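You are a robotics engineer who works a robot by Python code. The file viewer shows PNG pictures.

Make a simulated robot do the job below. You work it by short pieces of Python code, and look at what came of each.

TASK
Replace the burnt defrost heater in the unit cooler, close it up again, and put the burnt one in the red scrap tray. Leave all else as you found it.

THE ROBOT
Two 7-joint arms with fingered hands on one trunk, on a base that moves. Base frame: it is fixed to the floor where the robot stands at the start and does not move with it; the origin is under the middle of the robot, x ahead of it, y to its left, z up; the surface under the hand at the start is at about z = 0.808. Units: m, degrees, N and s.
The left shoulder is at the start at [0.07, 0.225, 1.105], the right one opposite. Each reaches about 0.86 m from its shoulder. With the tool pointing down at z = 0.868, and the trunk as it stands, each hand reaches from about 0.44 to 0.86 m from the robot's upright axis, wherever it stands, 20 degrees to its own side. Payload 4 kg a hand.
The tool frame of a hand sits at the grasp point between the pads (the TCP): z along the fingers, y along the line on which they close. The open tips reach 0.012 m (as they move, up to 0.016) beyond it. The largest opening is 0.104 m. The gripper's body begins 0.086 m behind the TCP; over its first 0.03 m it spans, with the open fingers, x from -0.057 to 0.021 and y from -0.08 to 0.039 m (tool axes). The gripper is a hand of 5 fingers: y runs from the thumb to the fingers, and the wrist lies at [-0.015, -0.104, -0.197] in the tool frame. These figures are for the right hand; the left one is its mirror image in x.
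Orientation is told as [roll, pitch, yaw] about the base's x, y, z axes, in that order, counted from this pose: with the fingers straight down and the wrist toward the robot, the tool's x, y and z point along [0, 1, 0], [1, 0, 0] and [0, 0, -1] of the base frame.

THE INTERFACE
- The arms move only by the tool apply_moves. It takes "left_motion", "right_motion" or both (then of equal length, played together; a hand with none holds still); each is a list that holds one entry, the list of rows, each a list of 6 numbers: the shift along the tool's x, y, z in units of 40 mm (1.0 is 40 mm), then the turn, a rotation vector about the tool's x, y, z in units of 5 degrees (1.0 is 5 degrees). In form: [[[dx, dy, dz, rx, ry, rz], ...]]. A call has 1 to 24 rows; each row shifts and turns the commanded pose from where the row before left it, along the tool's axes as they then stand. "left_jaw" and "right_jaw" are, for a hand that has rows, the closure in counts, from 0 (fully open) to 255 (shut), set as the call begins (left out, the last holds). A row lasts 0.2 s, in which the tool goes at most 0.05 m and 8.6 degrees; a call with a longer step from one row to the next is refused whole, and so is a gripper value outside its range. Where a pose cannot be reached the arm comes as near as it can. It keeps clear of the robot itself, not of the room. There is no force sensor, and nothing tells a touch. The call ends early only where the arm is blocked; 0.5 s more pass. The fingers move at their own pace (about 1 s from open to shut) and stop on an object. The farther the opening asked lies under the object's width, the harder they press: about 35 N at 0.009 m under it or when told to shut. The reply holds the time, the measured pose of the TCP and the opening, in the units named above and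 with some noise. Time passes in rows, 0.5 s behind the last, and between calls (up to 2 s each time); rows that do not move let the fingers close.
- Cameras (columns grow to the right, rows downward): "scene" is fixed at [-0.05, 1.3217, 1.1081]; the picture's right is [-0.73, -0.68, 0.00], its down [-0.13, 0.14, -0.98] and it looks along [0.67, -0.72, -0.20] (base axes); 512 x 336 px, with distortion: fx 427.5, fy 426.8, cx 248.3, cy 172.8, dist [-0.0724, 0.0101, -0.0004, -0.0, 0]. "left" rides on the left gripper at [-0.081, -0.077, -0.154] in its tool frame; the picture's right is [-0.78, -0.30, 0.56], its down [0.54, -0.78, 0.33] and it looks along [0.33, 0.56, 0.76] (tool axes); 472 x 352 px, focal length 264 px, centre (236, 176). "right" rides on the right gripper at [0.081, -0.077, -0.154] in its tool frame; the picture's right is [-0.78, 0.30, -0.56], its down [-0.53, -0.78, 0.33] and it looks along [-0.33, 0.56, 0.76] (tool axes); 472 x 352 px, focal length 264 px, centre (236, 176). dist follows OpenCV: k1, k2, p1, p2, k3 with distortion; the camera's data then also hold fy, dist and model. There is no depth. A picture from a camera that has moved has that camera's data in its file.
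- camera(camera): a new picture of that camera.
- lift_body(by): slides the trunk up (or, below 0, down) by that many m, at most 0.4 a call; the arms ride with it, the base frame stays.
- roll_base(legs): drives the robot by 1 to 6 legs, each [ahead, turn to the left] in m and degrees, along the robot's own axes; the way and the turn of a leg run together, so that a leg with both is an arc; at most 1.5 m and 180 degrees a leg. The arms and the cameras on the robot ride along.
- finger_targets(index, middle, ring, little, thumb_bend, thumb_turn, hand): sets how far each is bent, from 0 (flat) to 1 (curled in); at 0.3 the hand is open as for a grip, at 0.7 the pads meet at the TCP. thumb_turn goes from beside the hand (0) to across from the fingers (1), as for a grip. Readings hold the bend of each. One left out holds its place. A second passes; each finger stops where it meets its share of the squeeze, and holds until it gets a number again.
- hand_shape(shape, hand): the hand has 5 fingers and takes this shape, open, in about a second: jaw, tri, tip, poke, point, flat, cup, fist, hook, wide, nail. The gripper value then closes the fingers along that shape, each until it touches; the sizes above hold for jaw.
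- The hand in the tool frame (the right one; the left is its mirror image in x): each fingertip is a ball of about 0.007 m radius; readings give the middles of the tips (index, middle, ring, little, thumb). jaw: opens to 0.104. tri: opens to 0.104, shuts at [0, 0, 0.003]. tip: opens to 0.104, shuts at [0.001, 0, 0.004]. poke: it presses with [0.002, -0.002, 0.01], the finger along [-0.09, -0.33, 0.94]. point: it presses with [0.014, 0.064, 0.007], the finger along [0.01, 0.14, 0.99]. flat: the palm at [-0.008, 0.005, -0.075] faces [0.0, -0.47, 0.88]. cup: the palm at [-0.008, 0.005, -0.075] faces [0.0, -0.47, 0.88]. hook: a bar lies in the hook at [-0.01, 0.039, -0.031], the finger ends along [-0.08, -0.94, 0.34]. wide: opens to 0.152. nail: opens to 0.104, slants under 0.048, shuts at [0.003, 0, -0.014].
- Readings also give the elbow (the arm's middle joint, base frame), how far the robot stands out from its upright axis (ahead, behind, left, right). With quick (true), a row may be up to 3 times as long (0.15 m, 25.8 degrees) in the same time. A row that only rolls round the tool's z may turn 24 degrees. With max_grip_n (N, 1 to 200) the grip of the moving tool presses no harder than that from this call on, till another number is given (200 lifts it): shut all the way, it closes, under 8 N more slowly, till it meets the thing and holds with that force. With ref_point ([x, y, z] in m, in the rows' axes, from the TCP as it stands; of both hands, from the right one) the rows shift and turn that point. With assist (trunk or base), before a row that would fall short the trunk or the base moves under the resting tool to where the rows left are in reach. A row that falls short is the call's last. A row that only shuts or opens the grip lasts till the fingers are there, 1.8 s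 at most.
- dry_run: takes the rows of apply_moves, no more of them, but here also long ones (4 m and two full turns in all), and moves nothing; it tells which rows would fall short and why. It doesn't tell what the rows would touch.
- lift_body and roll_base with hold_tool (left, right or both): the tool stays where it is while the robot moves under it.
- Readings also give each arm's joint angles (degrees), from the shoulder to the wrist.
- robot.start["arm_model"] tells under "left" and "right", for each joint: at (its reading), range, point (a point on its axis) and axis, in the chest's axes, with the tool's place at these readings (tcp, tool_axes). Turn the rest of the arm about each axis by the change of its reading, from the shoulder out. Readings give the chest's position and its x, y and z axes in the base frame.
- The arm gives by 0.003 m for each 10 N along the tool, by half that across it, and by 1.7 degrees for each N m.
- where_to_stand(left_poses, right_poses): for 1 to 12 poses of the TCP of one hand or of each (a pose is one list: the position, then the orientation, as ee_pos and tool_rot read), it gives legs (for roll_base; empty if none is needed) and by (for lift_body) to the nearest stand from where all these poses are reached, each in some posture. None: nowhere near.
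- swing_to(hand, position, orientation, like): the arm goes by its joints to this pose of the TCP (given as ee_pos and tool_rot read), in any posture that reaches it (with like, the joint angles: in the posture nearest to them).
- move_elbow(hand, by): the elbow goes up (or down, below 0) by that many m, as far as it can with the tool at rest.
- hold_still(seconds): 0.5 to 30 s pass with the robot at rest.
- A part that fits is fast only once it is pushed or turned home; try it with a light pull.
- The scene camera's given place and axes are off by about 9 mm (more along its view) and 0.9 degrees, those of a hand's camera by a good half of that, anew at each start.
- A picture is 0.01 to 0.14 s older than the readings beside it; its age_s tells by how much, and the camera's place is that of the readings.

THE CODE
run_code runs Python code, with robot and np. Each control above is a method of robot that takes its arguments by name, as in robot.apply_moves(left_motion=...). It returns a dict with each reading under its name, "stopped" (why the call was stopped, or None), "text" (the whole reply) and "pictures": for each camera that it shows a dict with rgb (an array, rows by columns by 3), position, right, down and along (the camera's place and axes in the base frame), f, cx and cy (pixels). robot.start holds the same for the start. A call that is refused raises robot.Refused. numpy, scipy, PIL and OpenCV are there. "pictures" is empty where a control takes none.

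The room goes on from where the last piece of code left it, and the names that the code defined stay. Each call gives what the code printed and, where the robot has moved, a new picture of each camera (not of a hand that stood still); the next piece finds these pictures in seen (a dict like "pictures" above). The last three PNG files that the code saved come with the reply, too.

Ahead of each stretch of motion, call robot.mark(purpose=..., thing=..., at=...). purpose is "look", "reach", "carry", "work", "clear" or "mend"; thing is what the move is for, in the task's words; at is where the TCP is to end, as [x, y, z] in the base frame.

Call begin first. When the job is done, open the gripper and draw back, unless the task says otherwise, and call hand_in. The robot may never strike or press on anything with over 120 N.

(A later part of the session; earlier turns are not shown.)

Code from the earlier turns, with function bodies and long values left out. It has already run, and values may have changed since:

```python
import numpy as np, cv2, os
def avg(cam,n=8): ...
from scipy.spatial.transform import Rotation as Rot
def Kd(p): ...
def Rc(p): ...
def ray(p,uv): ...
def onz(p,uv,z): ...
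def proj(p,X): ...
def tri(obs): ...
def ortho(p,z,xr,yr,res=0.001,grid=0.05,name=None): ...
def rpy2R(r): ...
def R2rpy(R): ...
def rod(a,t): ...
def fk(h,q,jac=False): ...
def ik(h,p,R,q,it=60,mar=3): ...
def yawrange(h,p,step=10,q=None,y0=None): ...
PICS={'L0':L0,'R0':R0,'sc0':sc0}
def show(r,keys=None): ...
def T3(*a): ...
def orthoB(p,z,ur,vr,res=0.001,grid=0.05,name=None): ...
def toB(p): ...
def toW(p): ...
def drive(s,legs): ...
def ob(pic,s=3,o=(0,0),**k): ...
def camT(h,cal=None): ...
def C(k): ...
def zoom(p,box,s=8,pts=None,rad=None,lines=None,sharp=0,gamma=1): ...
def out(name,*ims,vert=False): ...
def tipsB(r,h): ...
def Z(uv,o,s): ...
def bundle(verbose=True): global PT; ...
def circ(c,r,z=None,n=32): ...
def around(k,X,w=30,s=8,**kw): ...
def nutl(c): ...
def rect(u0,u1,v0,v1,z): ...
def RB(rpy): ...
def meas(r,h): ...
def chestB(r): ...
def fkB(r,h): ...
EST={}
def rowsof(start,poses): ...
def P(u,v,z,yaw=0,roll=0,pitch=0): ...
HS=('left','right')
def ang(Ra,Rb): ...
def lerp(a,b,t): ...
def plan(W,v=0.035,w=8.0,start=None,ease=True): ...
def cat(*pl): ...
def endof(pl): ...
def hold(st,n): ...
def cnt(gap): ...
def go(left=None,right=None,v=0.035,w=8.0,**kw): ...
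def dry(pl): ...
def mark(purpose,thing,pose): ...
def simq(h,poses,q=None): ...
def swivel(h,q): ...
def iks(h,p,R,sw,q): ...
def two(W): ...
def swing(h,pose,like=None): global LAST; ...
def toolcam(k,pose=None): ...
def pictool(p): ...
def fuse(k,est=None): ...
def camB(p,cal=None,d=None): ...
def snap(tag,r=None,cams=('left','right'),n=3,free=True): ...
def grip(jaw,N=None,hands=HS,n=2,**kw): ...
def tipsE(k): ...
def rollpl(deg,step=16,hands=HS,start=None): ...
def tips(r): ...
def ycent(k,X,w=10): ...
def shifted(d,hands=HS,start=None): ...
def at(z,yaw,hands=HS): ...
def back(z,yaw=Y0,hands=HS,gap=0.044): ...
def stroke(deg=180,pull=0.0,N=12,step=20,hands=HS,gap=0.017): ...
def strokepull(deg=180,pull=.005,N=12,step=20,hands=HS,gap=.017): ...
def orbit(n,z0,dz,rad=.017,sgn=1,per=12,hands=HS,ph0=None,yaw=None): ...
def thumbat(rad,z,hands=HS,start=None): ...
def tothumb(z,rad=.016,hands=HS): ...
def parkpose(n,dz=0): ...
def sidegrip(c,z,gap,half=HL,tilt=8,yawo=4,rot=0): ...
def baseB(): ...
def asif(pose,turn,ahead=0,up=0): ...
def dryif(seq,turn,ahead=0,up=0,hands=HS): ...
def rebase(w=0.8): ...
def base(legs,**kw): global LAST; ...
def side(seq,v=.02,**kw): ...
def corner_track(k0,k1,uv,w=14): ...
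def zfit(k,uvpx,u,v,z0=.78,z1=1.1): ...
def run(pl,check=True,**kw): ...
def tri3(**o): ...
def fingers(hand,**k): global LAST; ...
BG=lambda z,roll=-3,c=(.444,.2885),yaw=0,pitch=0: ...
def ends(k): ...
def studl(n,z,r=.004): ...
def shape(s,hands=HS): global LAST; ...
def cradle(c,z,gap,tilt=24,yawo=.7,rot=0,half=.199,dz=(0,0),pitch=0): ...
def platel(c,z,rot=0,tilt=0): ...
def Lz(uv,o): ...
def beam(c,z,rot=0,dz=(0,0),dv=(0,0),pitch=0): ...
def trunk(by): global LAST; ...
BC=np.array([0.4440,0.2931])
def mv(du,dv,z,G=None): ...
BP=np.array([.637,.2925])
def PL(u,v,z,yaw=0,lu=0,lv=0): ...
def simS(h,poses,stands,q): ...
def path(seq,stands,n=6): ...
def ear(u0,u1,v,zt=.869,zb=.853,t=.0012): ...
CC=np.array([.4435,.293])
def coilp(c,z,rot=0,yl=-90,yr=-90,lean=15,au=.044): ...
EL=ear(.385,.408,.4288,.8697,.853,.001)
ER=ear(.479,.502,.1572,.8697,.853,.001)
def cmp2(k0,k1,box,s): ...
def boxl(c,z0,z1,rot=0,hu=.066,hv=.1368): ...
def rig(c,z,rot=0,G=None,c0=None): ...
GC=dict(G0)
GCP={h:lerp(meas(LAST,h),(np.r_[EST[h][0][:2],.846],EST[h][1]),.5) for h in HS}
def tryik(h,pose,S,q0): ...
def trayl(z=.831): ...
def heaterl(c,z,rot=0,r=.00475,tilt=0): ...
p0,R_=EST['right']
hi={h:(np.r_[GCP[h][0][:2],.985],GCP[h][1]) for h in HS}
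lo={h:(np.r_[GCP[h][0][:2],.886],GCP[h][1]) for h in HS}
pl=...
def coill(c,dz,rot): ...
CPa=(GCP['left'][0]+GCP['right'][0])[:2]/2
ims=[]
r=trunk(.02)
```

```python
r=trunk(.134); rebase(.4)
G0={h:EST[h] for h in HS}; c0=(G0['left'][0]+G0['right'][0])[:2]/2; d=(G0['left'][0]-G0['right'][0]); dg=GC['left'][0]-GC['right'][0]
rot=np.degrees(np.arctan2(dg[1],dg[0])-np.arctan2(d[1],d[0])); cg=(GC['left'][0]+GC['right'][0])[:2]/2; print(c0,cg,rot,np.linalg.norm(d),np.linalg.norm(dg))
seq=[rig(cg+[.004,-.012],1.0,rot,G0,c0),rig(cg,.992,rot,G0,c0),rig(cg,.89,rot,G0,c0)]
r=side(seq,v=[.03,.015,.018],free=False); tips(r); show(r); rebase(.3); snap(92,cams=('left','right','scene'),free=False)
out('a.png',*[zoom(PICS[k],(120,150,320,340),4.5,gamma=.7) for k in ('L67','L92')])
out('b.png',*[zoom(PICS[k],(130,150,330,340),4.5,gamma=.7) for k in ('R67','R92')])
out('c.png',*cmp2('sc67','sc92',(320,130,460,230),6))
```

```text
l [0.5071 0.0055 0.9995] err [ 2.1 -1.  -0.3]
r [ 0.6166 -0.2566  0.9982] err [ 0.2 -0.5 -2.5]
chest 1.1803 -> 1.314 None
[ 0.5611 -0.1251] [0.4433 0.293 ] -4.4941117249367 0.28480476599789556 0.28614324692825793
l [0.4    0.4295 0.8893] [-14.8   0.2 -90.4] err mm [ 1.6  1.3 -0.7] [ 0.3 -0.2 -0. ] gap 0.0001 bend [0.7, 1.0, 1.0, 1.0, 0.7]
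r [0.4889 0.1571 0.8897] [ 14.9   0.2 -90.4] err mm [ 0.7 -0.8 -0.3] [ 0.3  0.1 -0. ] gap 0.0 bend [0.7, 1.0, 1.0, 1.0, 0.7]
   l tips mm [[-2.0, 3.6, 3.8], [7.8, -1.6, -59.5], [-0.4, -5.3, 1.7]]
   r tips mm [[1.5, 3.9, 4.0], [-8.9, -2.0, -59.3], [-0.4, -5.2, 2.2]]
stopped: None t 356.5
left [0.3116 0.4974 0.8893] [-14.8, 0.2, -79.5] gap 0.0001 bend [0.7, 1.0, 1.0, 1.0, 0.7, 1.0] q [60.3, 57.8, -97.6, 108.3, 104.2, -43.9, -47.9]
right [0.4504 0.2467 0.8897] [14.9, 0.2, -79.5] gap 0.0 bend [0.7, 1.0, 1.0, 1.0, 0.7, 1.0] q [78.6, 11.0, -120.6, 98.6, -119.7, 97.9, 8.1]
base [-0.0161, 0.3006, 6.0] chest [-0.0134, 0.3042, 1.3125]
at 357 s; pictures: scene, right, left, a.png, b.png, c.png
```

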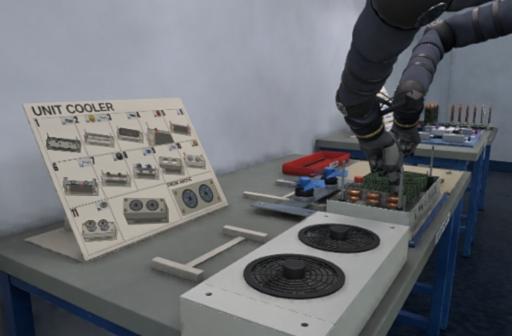

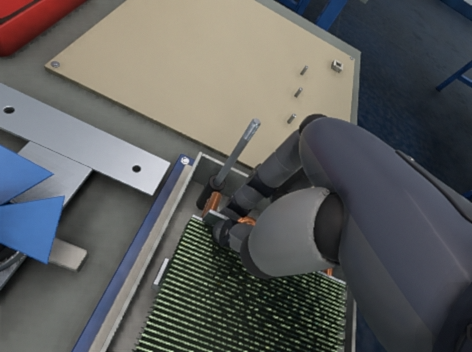

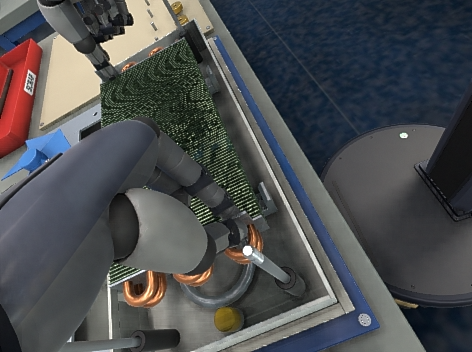

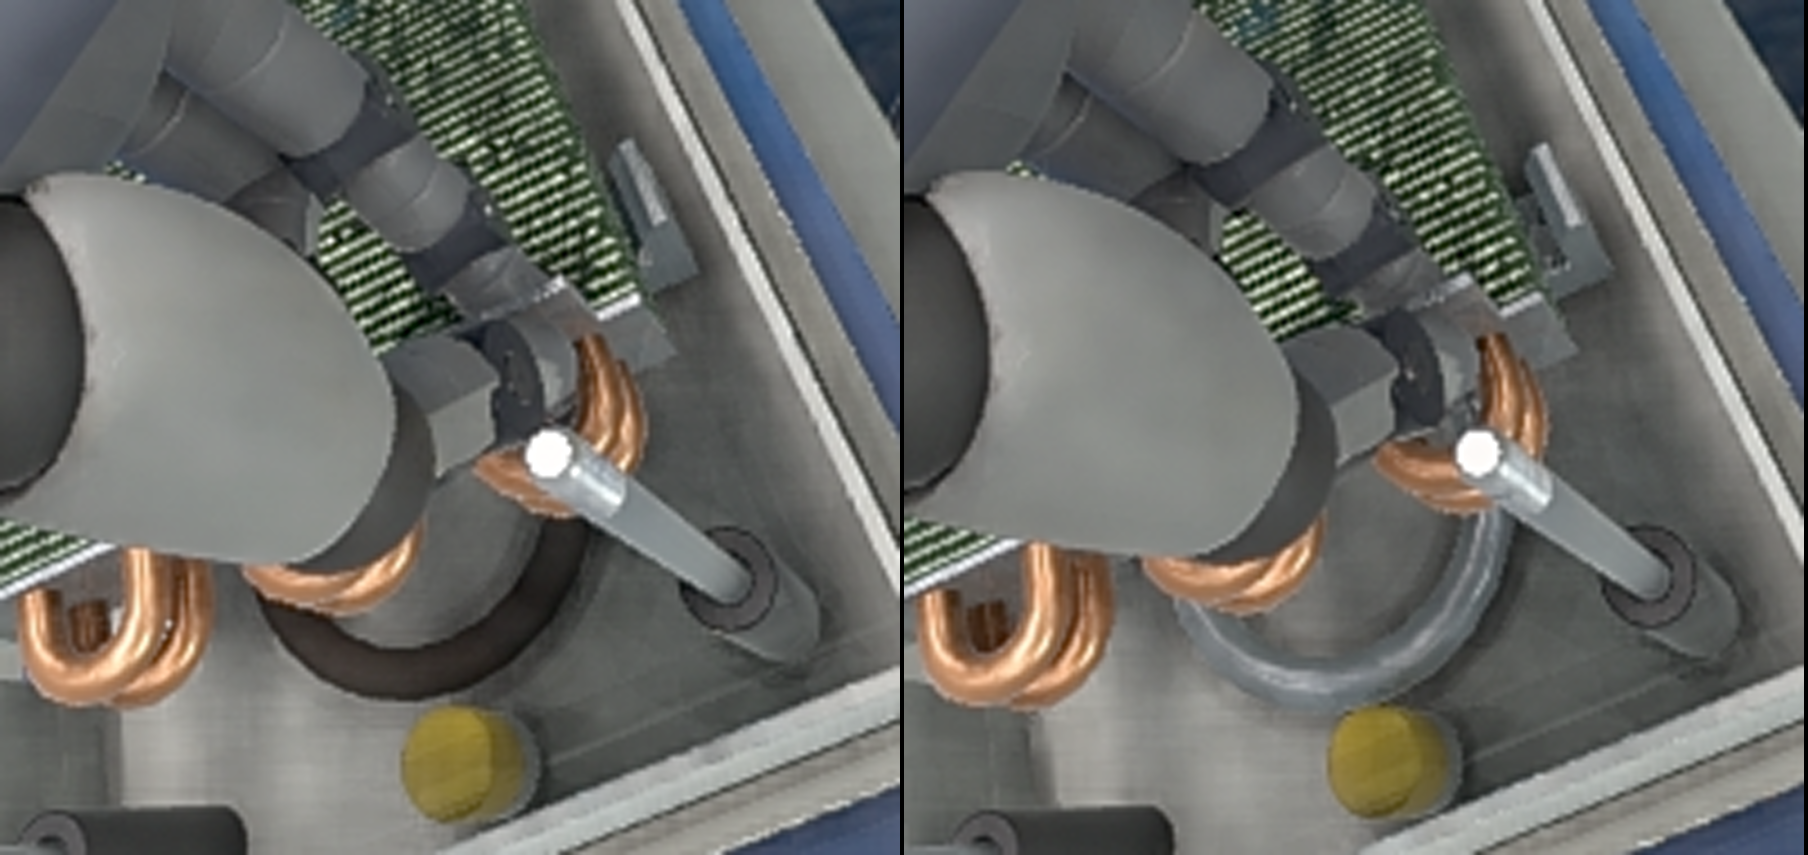

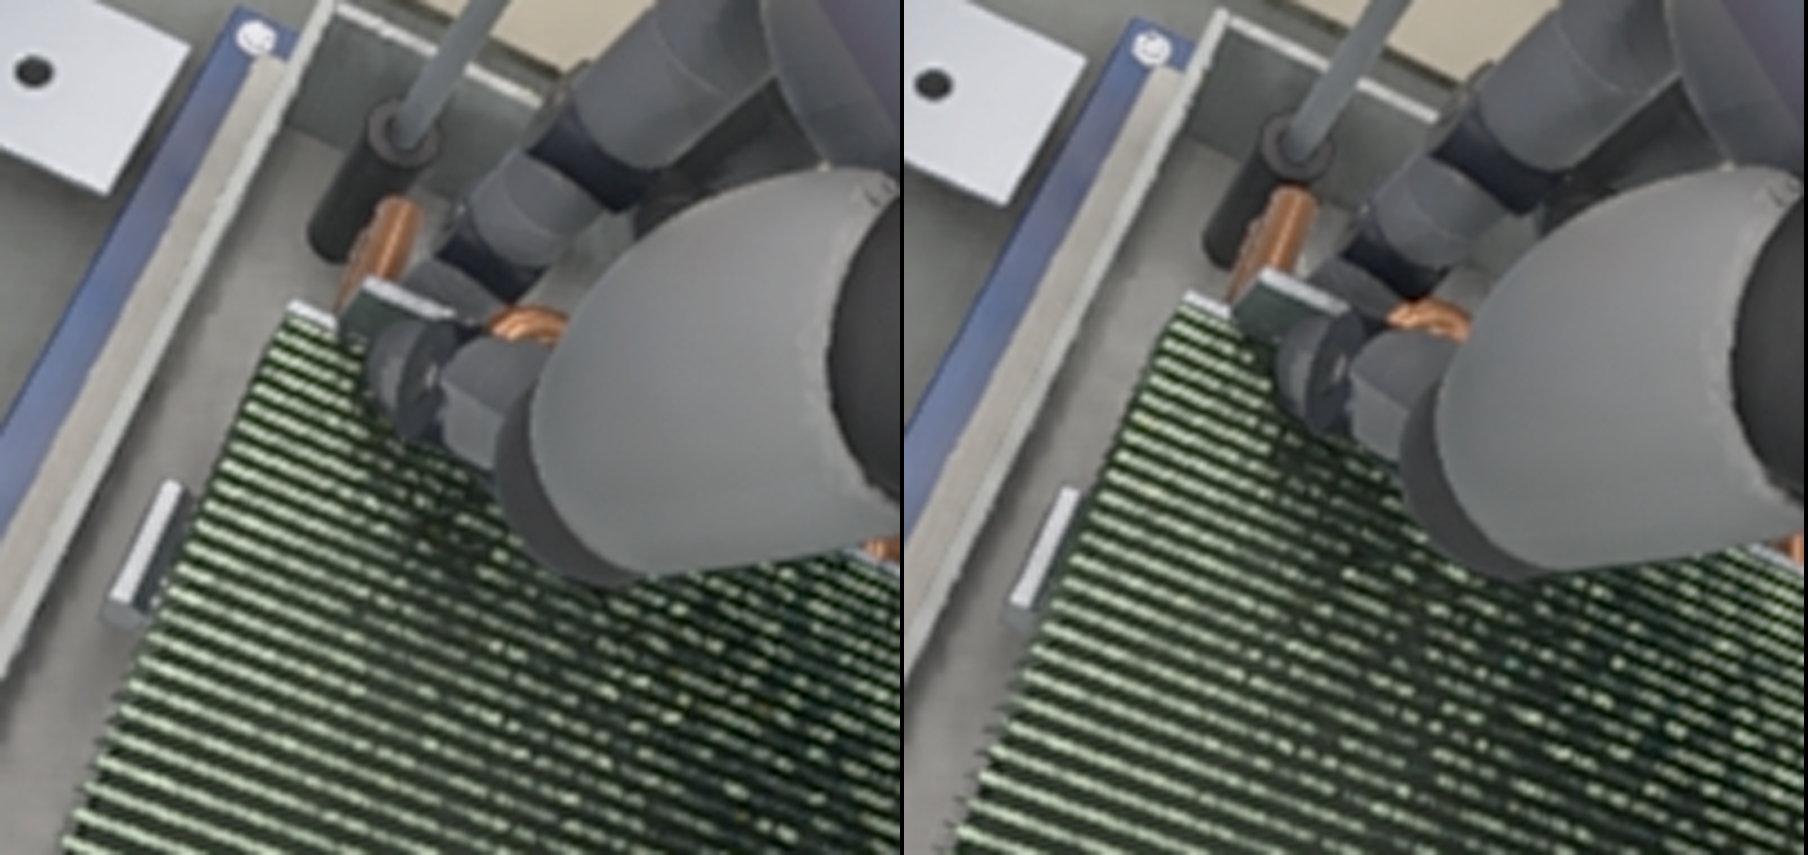

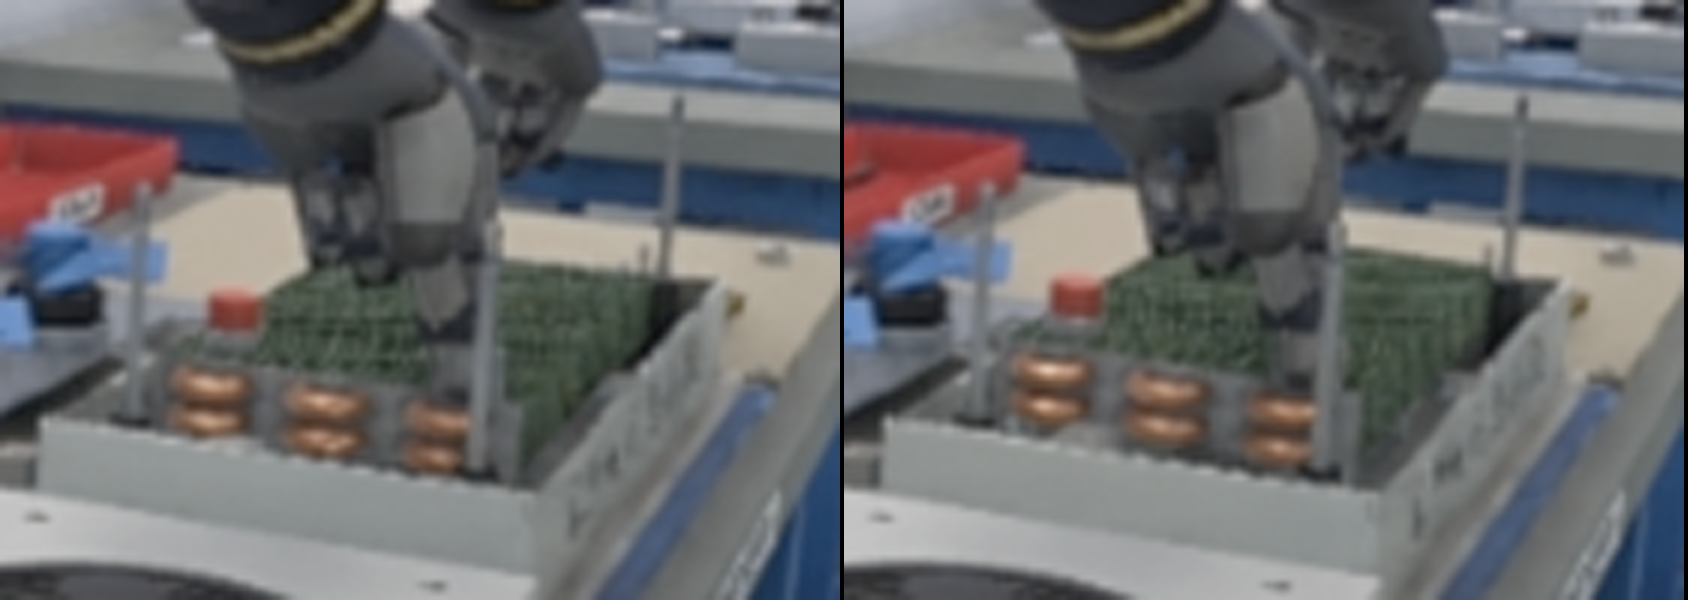

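```python
a=[];b=[]
for k,dz in (('66',0),('67',.0200),('92',.0242)):
    a.append(np.vstack([ortho(C('L'+k),.8545+dz,(.365,.405),(.405,.445),res=.000125,grid=.005),ortho(C('L'+k),.861,(.365,.405),(.45,.49),res=.000125,grid=.005),ortho(C('L'+k),.846,(.355,.395),(.37,.41),res=.000125,grid=.005)]))
    b.append(np.vstack([ortho(C('R'+k),.8545+dz,(.485,.525),(.14,.18),res=.000125,grid=.005),ortho(C('R'+k),.861,(.485,.525),(.095,.135),res=.000125,grid=.005),ortho(C('R'+k),.846,(.49,.53),(.175,.215),res=.000125,grid=.005)]))
a=[x[:,:320] for x in a]; b=[x[:,:320] for x in b]
out('a.png',*a); out('b.png',*b)
```

```text
Traceback (most recent call last):
  File "code121", line 4, in <module>
    b.append(np.vstack([ortho(C('R'+k),.8545+dz,(.485,.525),(.14,.18),res=.000125,grid=.005),ortho(C('R'+k),.861,(.485,.525),(.095,.135),res=.000125,grid=.005),ortho(C('R'+k),.846,(.49,.53),(.175,.215),res=.000125,grid=.005)]))
             ~~~~~~~~~^^^^^^^^^^^^^^^^^^^^^^^^^^^^^^^^^^^^^^^^^^^^^^^^^^^^^^^^^^^^^^^^^^^^^^^^^^^^^^^^^^^^^^^^^^^^^^^^^^^^^^^^^^^^^^^^^^^^^^^^^^^^^^^^^^^^^^^^^^^^^^^^^^^^^^^^^^^^^^^^^^^^^^^^^^^^^^^^^^^^^^^^^^^^^^^^^^^^^^^^^^^^
ValueError: all the input array dimensions except for the concatenation axis must match exactly, but along dimension 1, the array at index 0 has size 320 and the array at index 1 has size 321
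at 357 s; pictures: none, as the robot has not moved
```

```python
def osq(k,z,u0,v0,w=.04,res=.000125,grid=.005):
    n=int(round(w/res)); return ortho(C(k),z,(u0,u0+w),(v0,v0+w),res=res,grid=grid)[:n,:n]
a=[];b=[]
for k,dz in (('66',0),('67',.0200),('92',.0242)):
    a.append(np.vstack([osq('L'+k,.8545+dz,.365,.405),osq('L'+k,.861,.365,.45),osq('L'+k,.846,.355,.37)]))
    b.append(np.vstack([osq('R'+k,.8545+dz,.485,.14),osq('R'+k,.861,.485,.095),osq('R'+k,.846,.49,.175)]))
out('a.png',*a); out('b.png',*b)
```

```text
at 357 s; pictures: a.png, b.png
```

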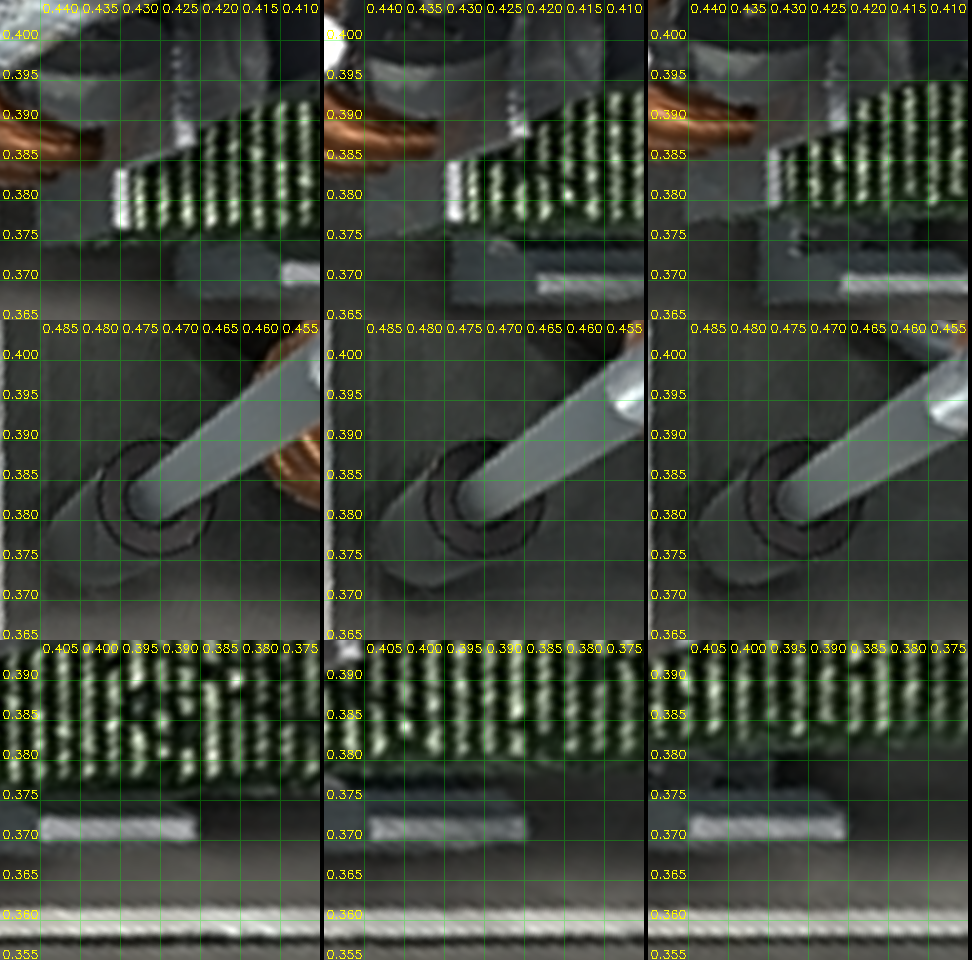

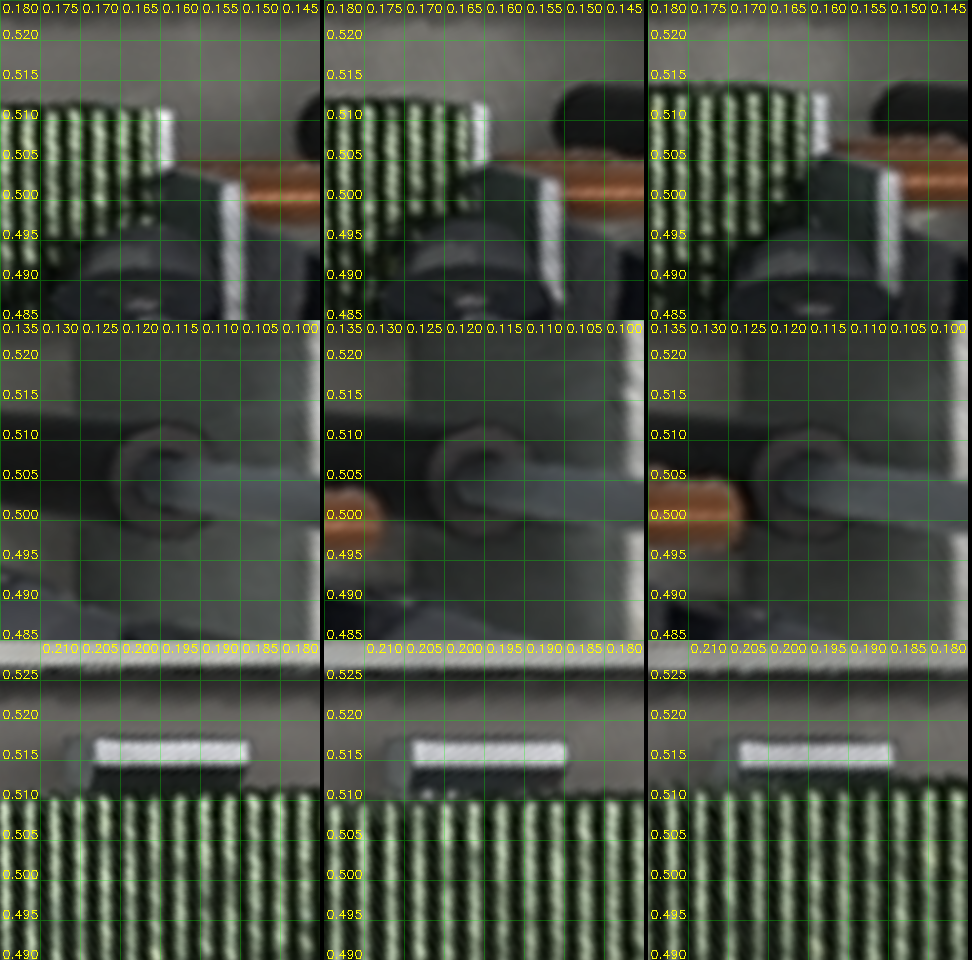

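```python
G0={h:EST[h] for h in HS}
r=side([mv(-.0022,.0006,.885),mv(-.0022,.0006,.8645)],v=.005,free=False); tips(r); snap(93,cams=('left','right','scene'),free=False)
a=[];b=[]
for k,dz in (('66',0),('93',0)):
    a.append(np.vstack([osq('L'+k,.8545+dz,.365,.405),osq('L'+k,.861,.365,.45),osq('L'+k,.846,.355,.37)]))
    b.append(np.vstack([osq('R'+k,.8545+dz,.485,.14),osq('R'+k,.861,.485,.095),osq('R'+k,.846,.49,.175)]))
out('a.png',*(a+b))
out('c.png',*cmp2('sc66','sc93',(320,130,460,230),6))
```

```text
l [0.3962 0.4299 0.8639] [-14.9   0.2 -90.5] err mm [-0.5  0.8 -0.5] [ 0.2 -0.1 -0.1] gap 0.0001 bend [0.7, 1.0, 1.0, 1.0, 0.7]
r [0.4859 0.1576 0.8671] [ 14.9   0.2 -90.4] err mm [-0.3 -0.7  2.5] [ 0.2  0.1 -0. ] gap 0.0 bend [0.7, 1.0, 1.0, 1.0, 0.7]
   l tips mm [[-2.0, 3.6, 3.8], [7.8, -1.6, -59.5], [-0.4, -5.3, 1.7]]
   r tips mm [[1.5, 3.9, 4.0], [-8.9, -2.0, -59.3], [-0.4, -5.2, 2.2]]
at 358 s; pictures: scene, right, left, a.png, c.png
```

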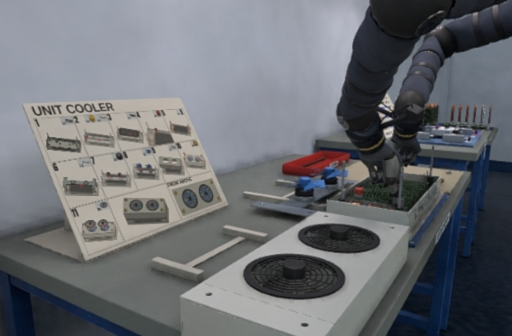

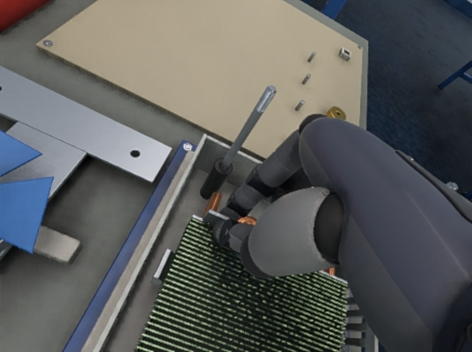

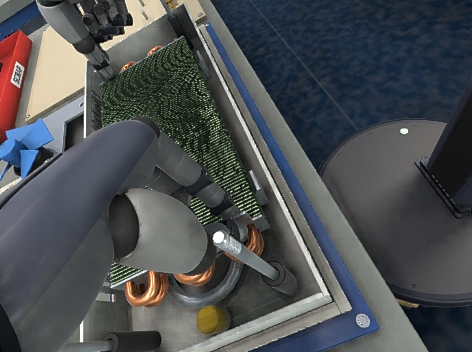

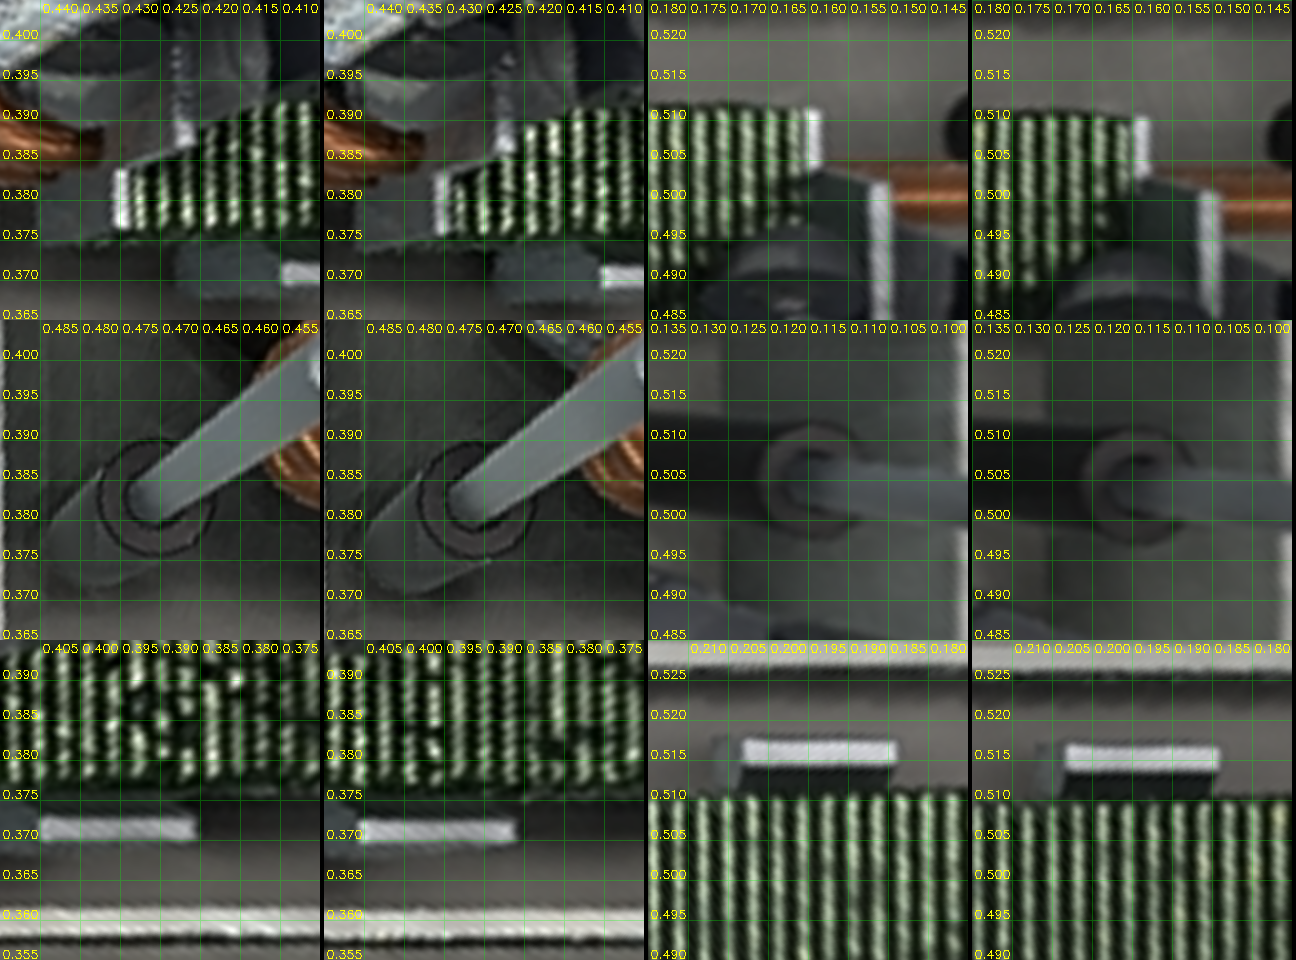

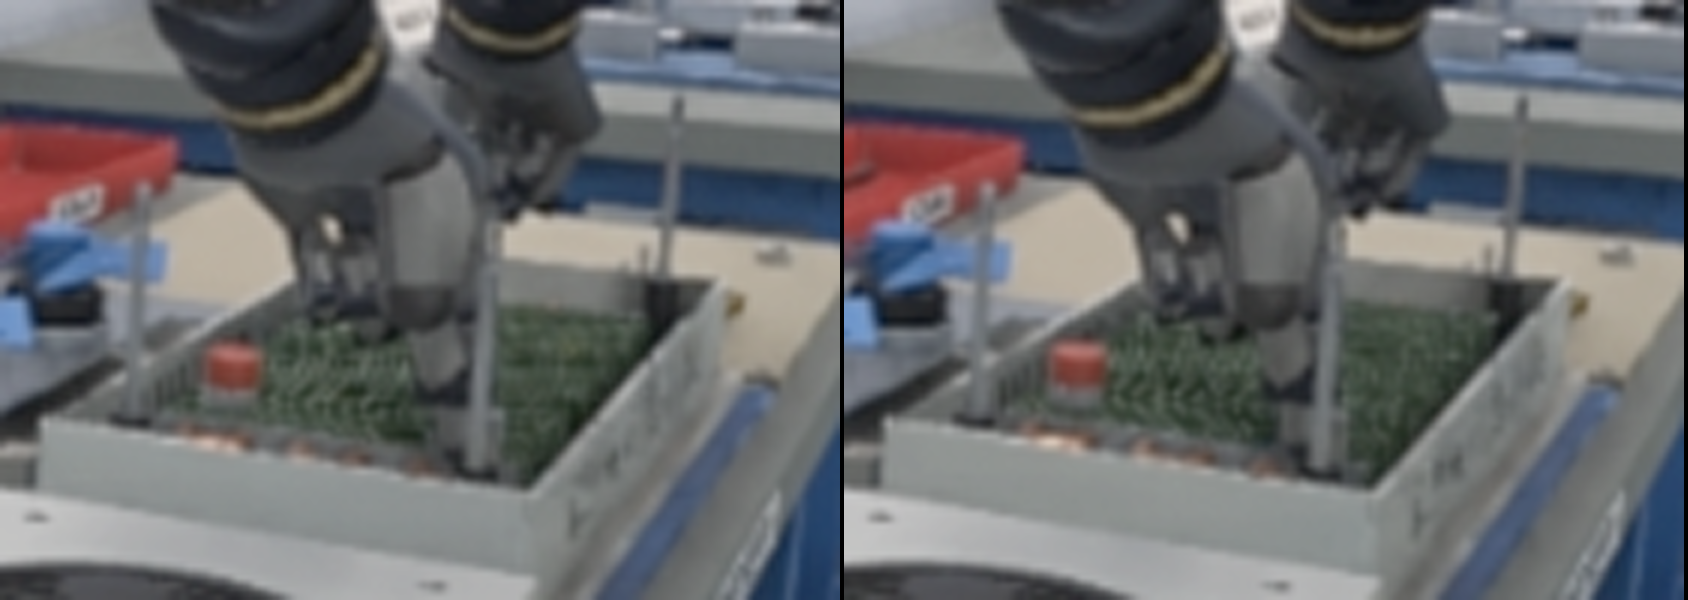

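```python
mark('clear','coil',EST['left'][0]+[0,0,.11])
r=grip(cnt(.028),n=3); tips(r); rebase(.4)
up={h:(np.r_[EST[h][0][:2],.972],EST[h][1]) for h in HS}
r=side([up],v=.03); snap(94,cams=('left','right','scene'))
out('a.png',*[zoom(PICS[k],(150,60,330,340),3.2,gamma=.8) for k in ('L63','L94')],*[zoom(PICS[k],(120,180,310,352),2,gamma=.8) for k in ('R63',)])
out('c.png',*cmp2('sc63','sc94',(320,130,460,230),6))
seq=[beam(BP,.96),beam(BP,.812),beam(BP,.955),beam(BC,.955)]
for up_ in (0,.04): dryif(seq,5,-.085,up_)
```

```text
l [0.3965 0.4292 0.8659] [-14.9   0.1 -90.5] err mm [-0.2 -0.   1.5] [ 0.1 -0.1 -0.1] gap 0.0272 bend [0.59, 0.93, 0.95, 0.96, 0.58]
r [0.4858 0.1574 0.8671] [ 15.2  -0.3 -90.3] err mm [-0.4 -0.9  2.5] [-0.3 -0.2  0.1] gap 0.0305 bend [0.58, 0.93, 0.95, 0.96, 0.58]
   l tips mm [[-0.2, 20.5, 4.3], [8.2, -3.2, -47.4], [-0.3, -22.6, 2.8]]
   r tips mm [[0.1, 22.3, 3.7], [-7.4, -3.6, -46.4], [0.1, -21.2, 3.0]]
l [0.3953 0.4289 0.9706] [-14.9   0.2 -90.5] err mm [-1.3 -0.3 -1.4] [ 0.2 -0.  -0.1] gap 0.0277 bend [0.58, 0.93, 0.95, 0.96, 0.58]
r [0.4865 0.1591 0.9725] [ 15.2  -0.2 -90.4] err mm [0.4 1.2 0.5] [-0.1 -0.1 -0.1] gap 0.0305 bend [0.58, 0.93, 0.95, 0.96, 0.58]
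turn 5 ahead -0.085: every row is in reach
turn 5 ahead -0.085: every row is in reach
at 363 s; pictures: scene, right, left, a.png, c.png
```

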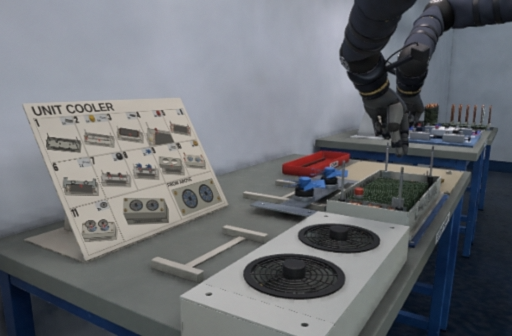

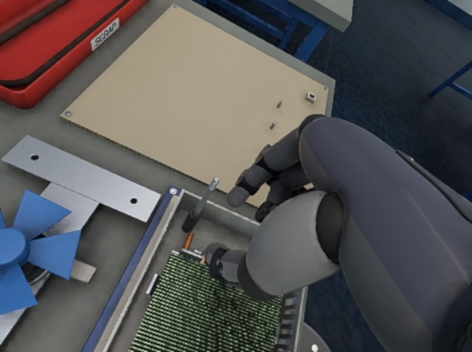

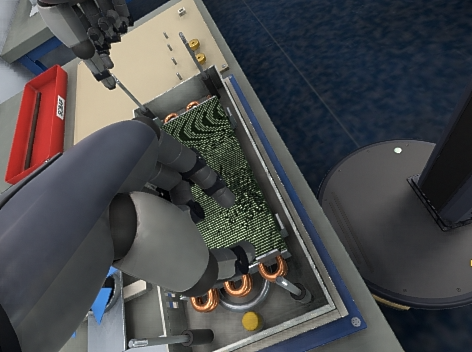

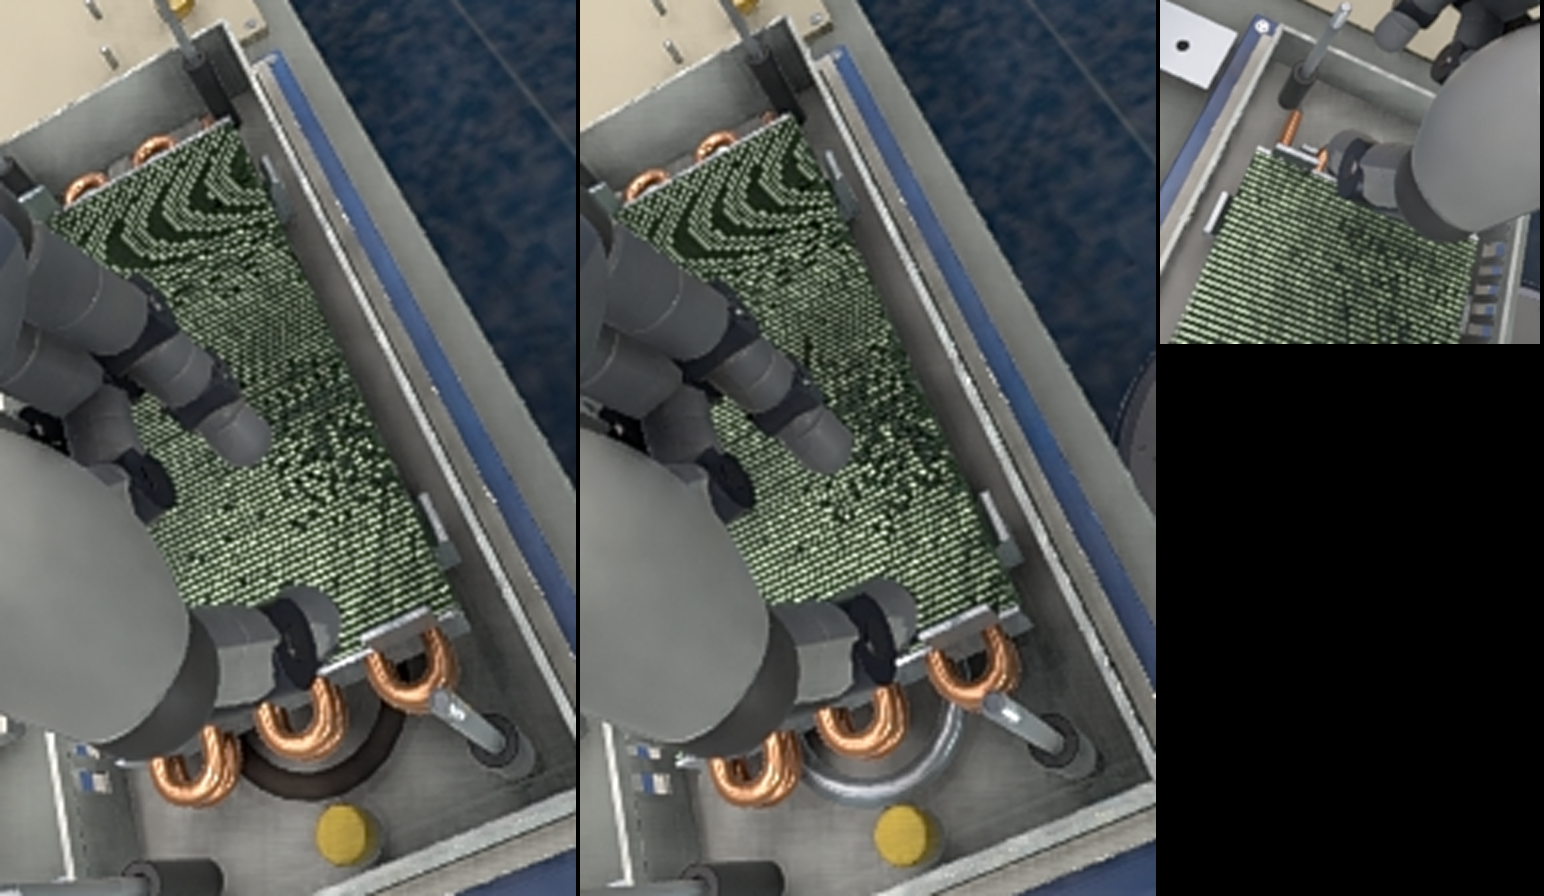

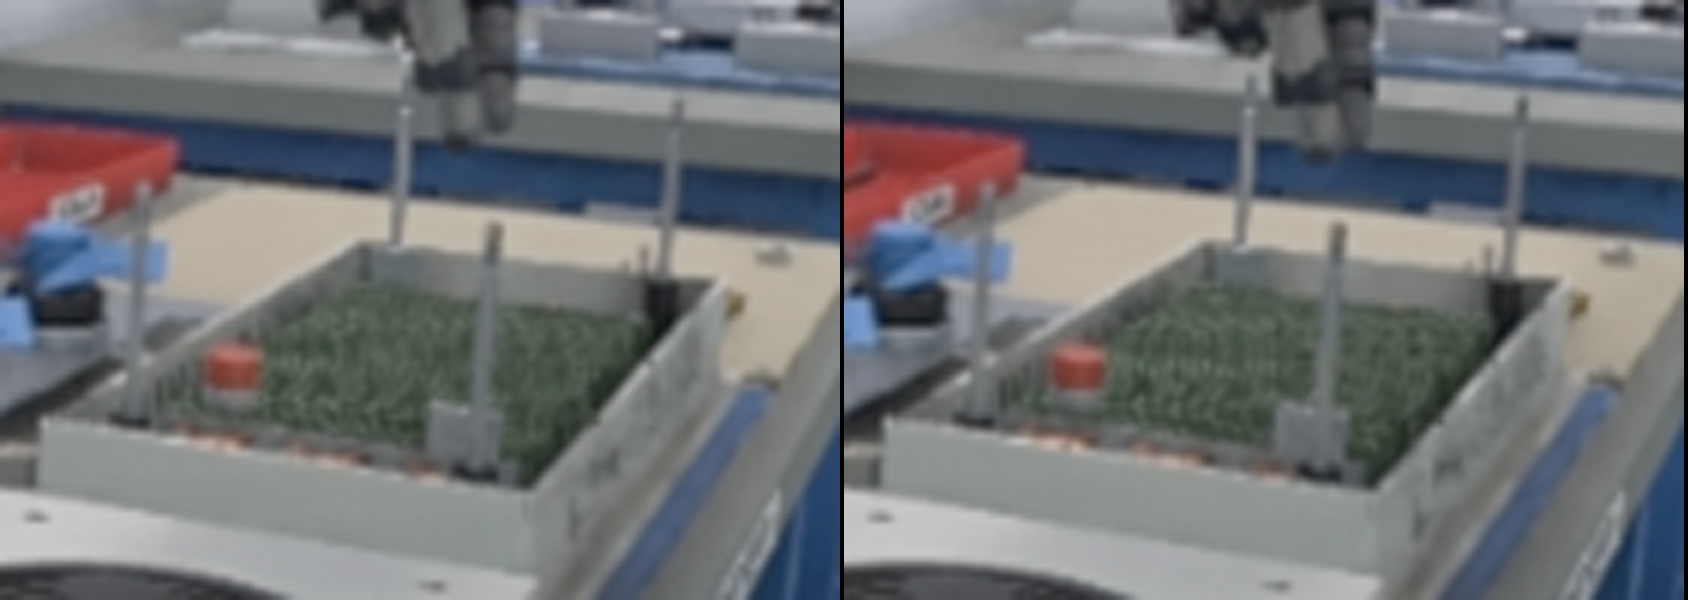

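```python
mark('reach','fan bridge',beam(BP,.812)['left'])
r=base([[-.085,5]],hold_tool='both')
tg=beam(BP,.90); cur={h:EST[h] for h in HS}
mid={h:(np.r_[.59,tg[h][0][1],.972],lerp(cur[h],tg[h],.8)[1]) for h in HS}
m2={h:(np.r_[tg[h][0][:2],.94],tg[h][1]) for h in HS}
r=side([mid,m2,beam(BP,.85)],v=[.035,.03,.025],jaw=cnt(.076),max_grip_n=28); show(r); tips(r); rebase(.3); snap(95,cams=('left','right','scene'))
ims=[]
for k,h in (('L95','left'),('R95','right')):
    T=tipsE(k)[[0,4]].copy(); print(h,T)
    L=[circ([t[0],t[1],.817],.0075,n=20) for t in T]+platel(BP,.818)+[[[BP[0]+s*.028,BP[1]-.16,.818],[BP[0]+s*.028,BP[1]+.16,.818]] for s in (1,-1)]
    ims.append(around(k,np.array([BP[0],T[0,1],.82]),w=110,s=4,lines=L,pts=T))
out('a.png',*ims)
```

```text
l [0.3952 0.4299 0.9717] err [0. 0. 0.]
r [0.4869 0.1594 0.9726] err [0. 0. 0.]
base [-0.039   0.3049  1.3162] 0.02 None
l [0.6377 0.4403 0.8496] [ 0.   0.  -0.2] err mm [ 0.7 -0.7 -0.4] [ 0.   0.  -0.2] gap 0.0756 bend [0.41, 0.93, 0.95, 0.96, 0.42]
r [0.6376 0.1429 0.8484] [-0.1  0.2  0.2] err mm [ 0.6 -1.1 -1.6] [-0.1  0.2  0.2] gap 0.0745 bend [0.41, 0.93, 0.95, 0.96, 0.42]
stopped: None t 369.3
left [0.5429 0.5529 0.8496] [0.0, 0.0, 10.7] gap 0.0756 bend [0.41, 0.93, 0.95, 0.96, 0.42, 1.0] q [67.5, 20.8, -101.9, 59.3, 41.7, -40.6, 68.1]
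right [0.5991 0.2609 0.8484] [-0.1, 0.2, 11.1] gap 0.0745 bend [0.41, 0.93, 0.95, 0.96, 0.42, 1.0] q [77.1, 19.9, -122.9, 60.0, -129.7, 31.5, -102.0]
base [-0.0978, 0.2898, 10.9] chest [-0.096, 0.292, 1.3174]
   l tips mm [[0.2, 45.1, 3.8], [8.2, -3.2, -47.4], [0.5, -45.7, 3.0]]
   r tips mm [[0.8, 44.4, 3.7], [-7.4, -3.6, -46.4], [-0.1, -45.6, 2.5]]
left [[0.6829 0.4405 0.8458]
 [0.5921 0.4411 0.8466]]
right [[0.6824 0.1442 0.8452]
 [0.5924 0.1431 0.8468]]
at 369 s; pictures: scene, right, left, a.png
```

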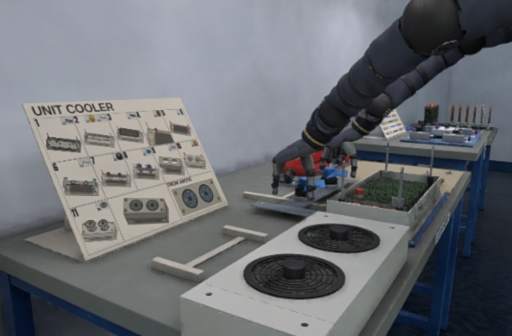

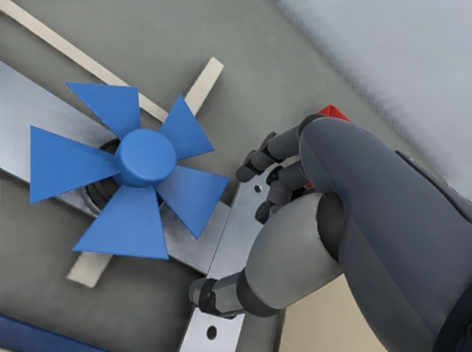

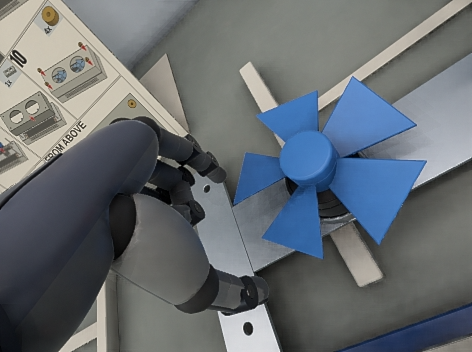

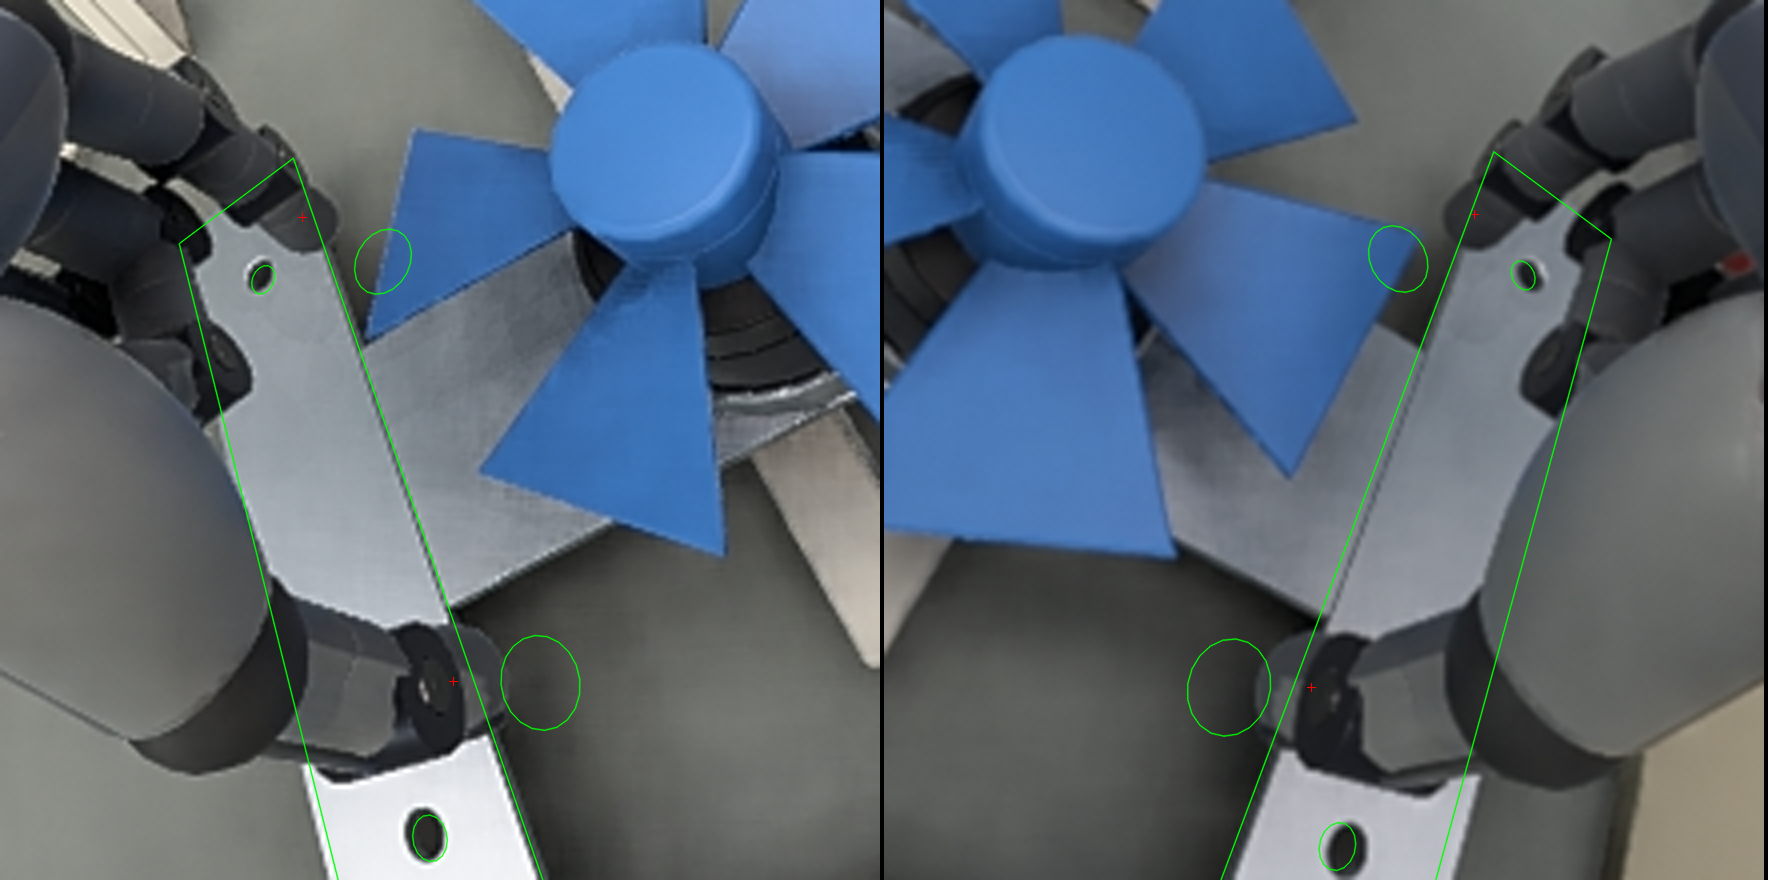

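```python
BPa=BP+[.0003,-.0003]
r=side([beam(BPa,.813)],v=.013)
r=grip(cnt(.040),N=28,n=3); tips(r)
G0={h:EST[h] for h in HS}
mark('carry','fan bridge',beam(BC,.857)['left'])
r=side([mv(0,0,.835)],v=.008,free=False); tips(r); snap(96,cams=('left','right','scene'),free=False)
ims=[]
for k,h in (('L96','left'),('R96','right')):
    ims.append(zoom(C(k),(120,130,340,352) if h=='left' else (132,130,352,352),4,lines=platel(BPa,.8455),gamma=.7))
out('a.png',*ims)
out('b.png',zoom(C('sc96'),(230,130,400,230),6,lines=platel(BPa,.8455)))
```

```text
l [0.6376 0.4396 0.8139] [ 0.   0.  -0.1] err mm [ 0.3 -1.1  0.9] [ 0.   0.  -0.1] gap 0.0756 bend [0.41, 0.93, 0.95, 0.96, 0.42]
r [0.6374 0.1438 0.8129] [0.  0.2 0.2] err mm [ 0.1  0.1 -0.1] [-0.   0.2  0.2] gap 0.0745 bend [0.41, 0.93, 0.95, 0.96, 0.42]
l [0.6374 0.4394 0.8135] [ 0.   0.1 -0.1] err mm [ 0.  -1.   0.3] [ 0.   0.1 -0.1] gap 0.0405 bend [0.55, 0.99, 1.0, 1.0, 0.55]
r [0.6365 0.1443 0.8137] [ 0.2 -0.1  0.1] err mm [-0.8  0.6  0.7] [ 0.2 -0.1  0.1] gap 0.0418 bend [0.56, 0.97, 0.99, 1.0, 0.54]
   l tips mm [[-0.6, 26.5, 4.0], [7.7, -2.7, -55.5], [0.2, -27.9, 3.3]]
   r tips mm [[0.0, 25.7, 2.5], [-8.0, -3.1, -53.9], [-0.1, -29.4, 3.0]]
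l [0.6374 0.4399 0.8355] [ 0.   0.  -0.1] err mm [ 0.  -0.5  0.4] [ 0.   0.  -0.1] gap 0.0365 bend [0.53, 0.93, 0.95, 0.96, 0.55]
r [0.6348 0.144  0.8355] [ 0.2 -0.2  0. ] err mm [-2.5  0.2  0.6] [ 0.2 -0.2 -0. ] gap 0.0408 bend [0.54, 0.93, 0.95, 0.96, 0.54]
   l tips mm [[0.3, 28.3, 5.0], [8.1, -3.4, -48.7], [0.2, -27.9, 3.3]]
   r tips mm [[0.3, 26.4, 4.5], [-7.9, -4.3, -48.1], [0.3, -28.1, 2.4]]
at 375 s; pictures: scene, right, left, a.png, b.png
```

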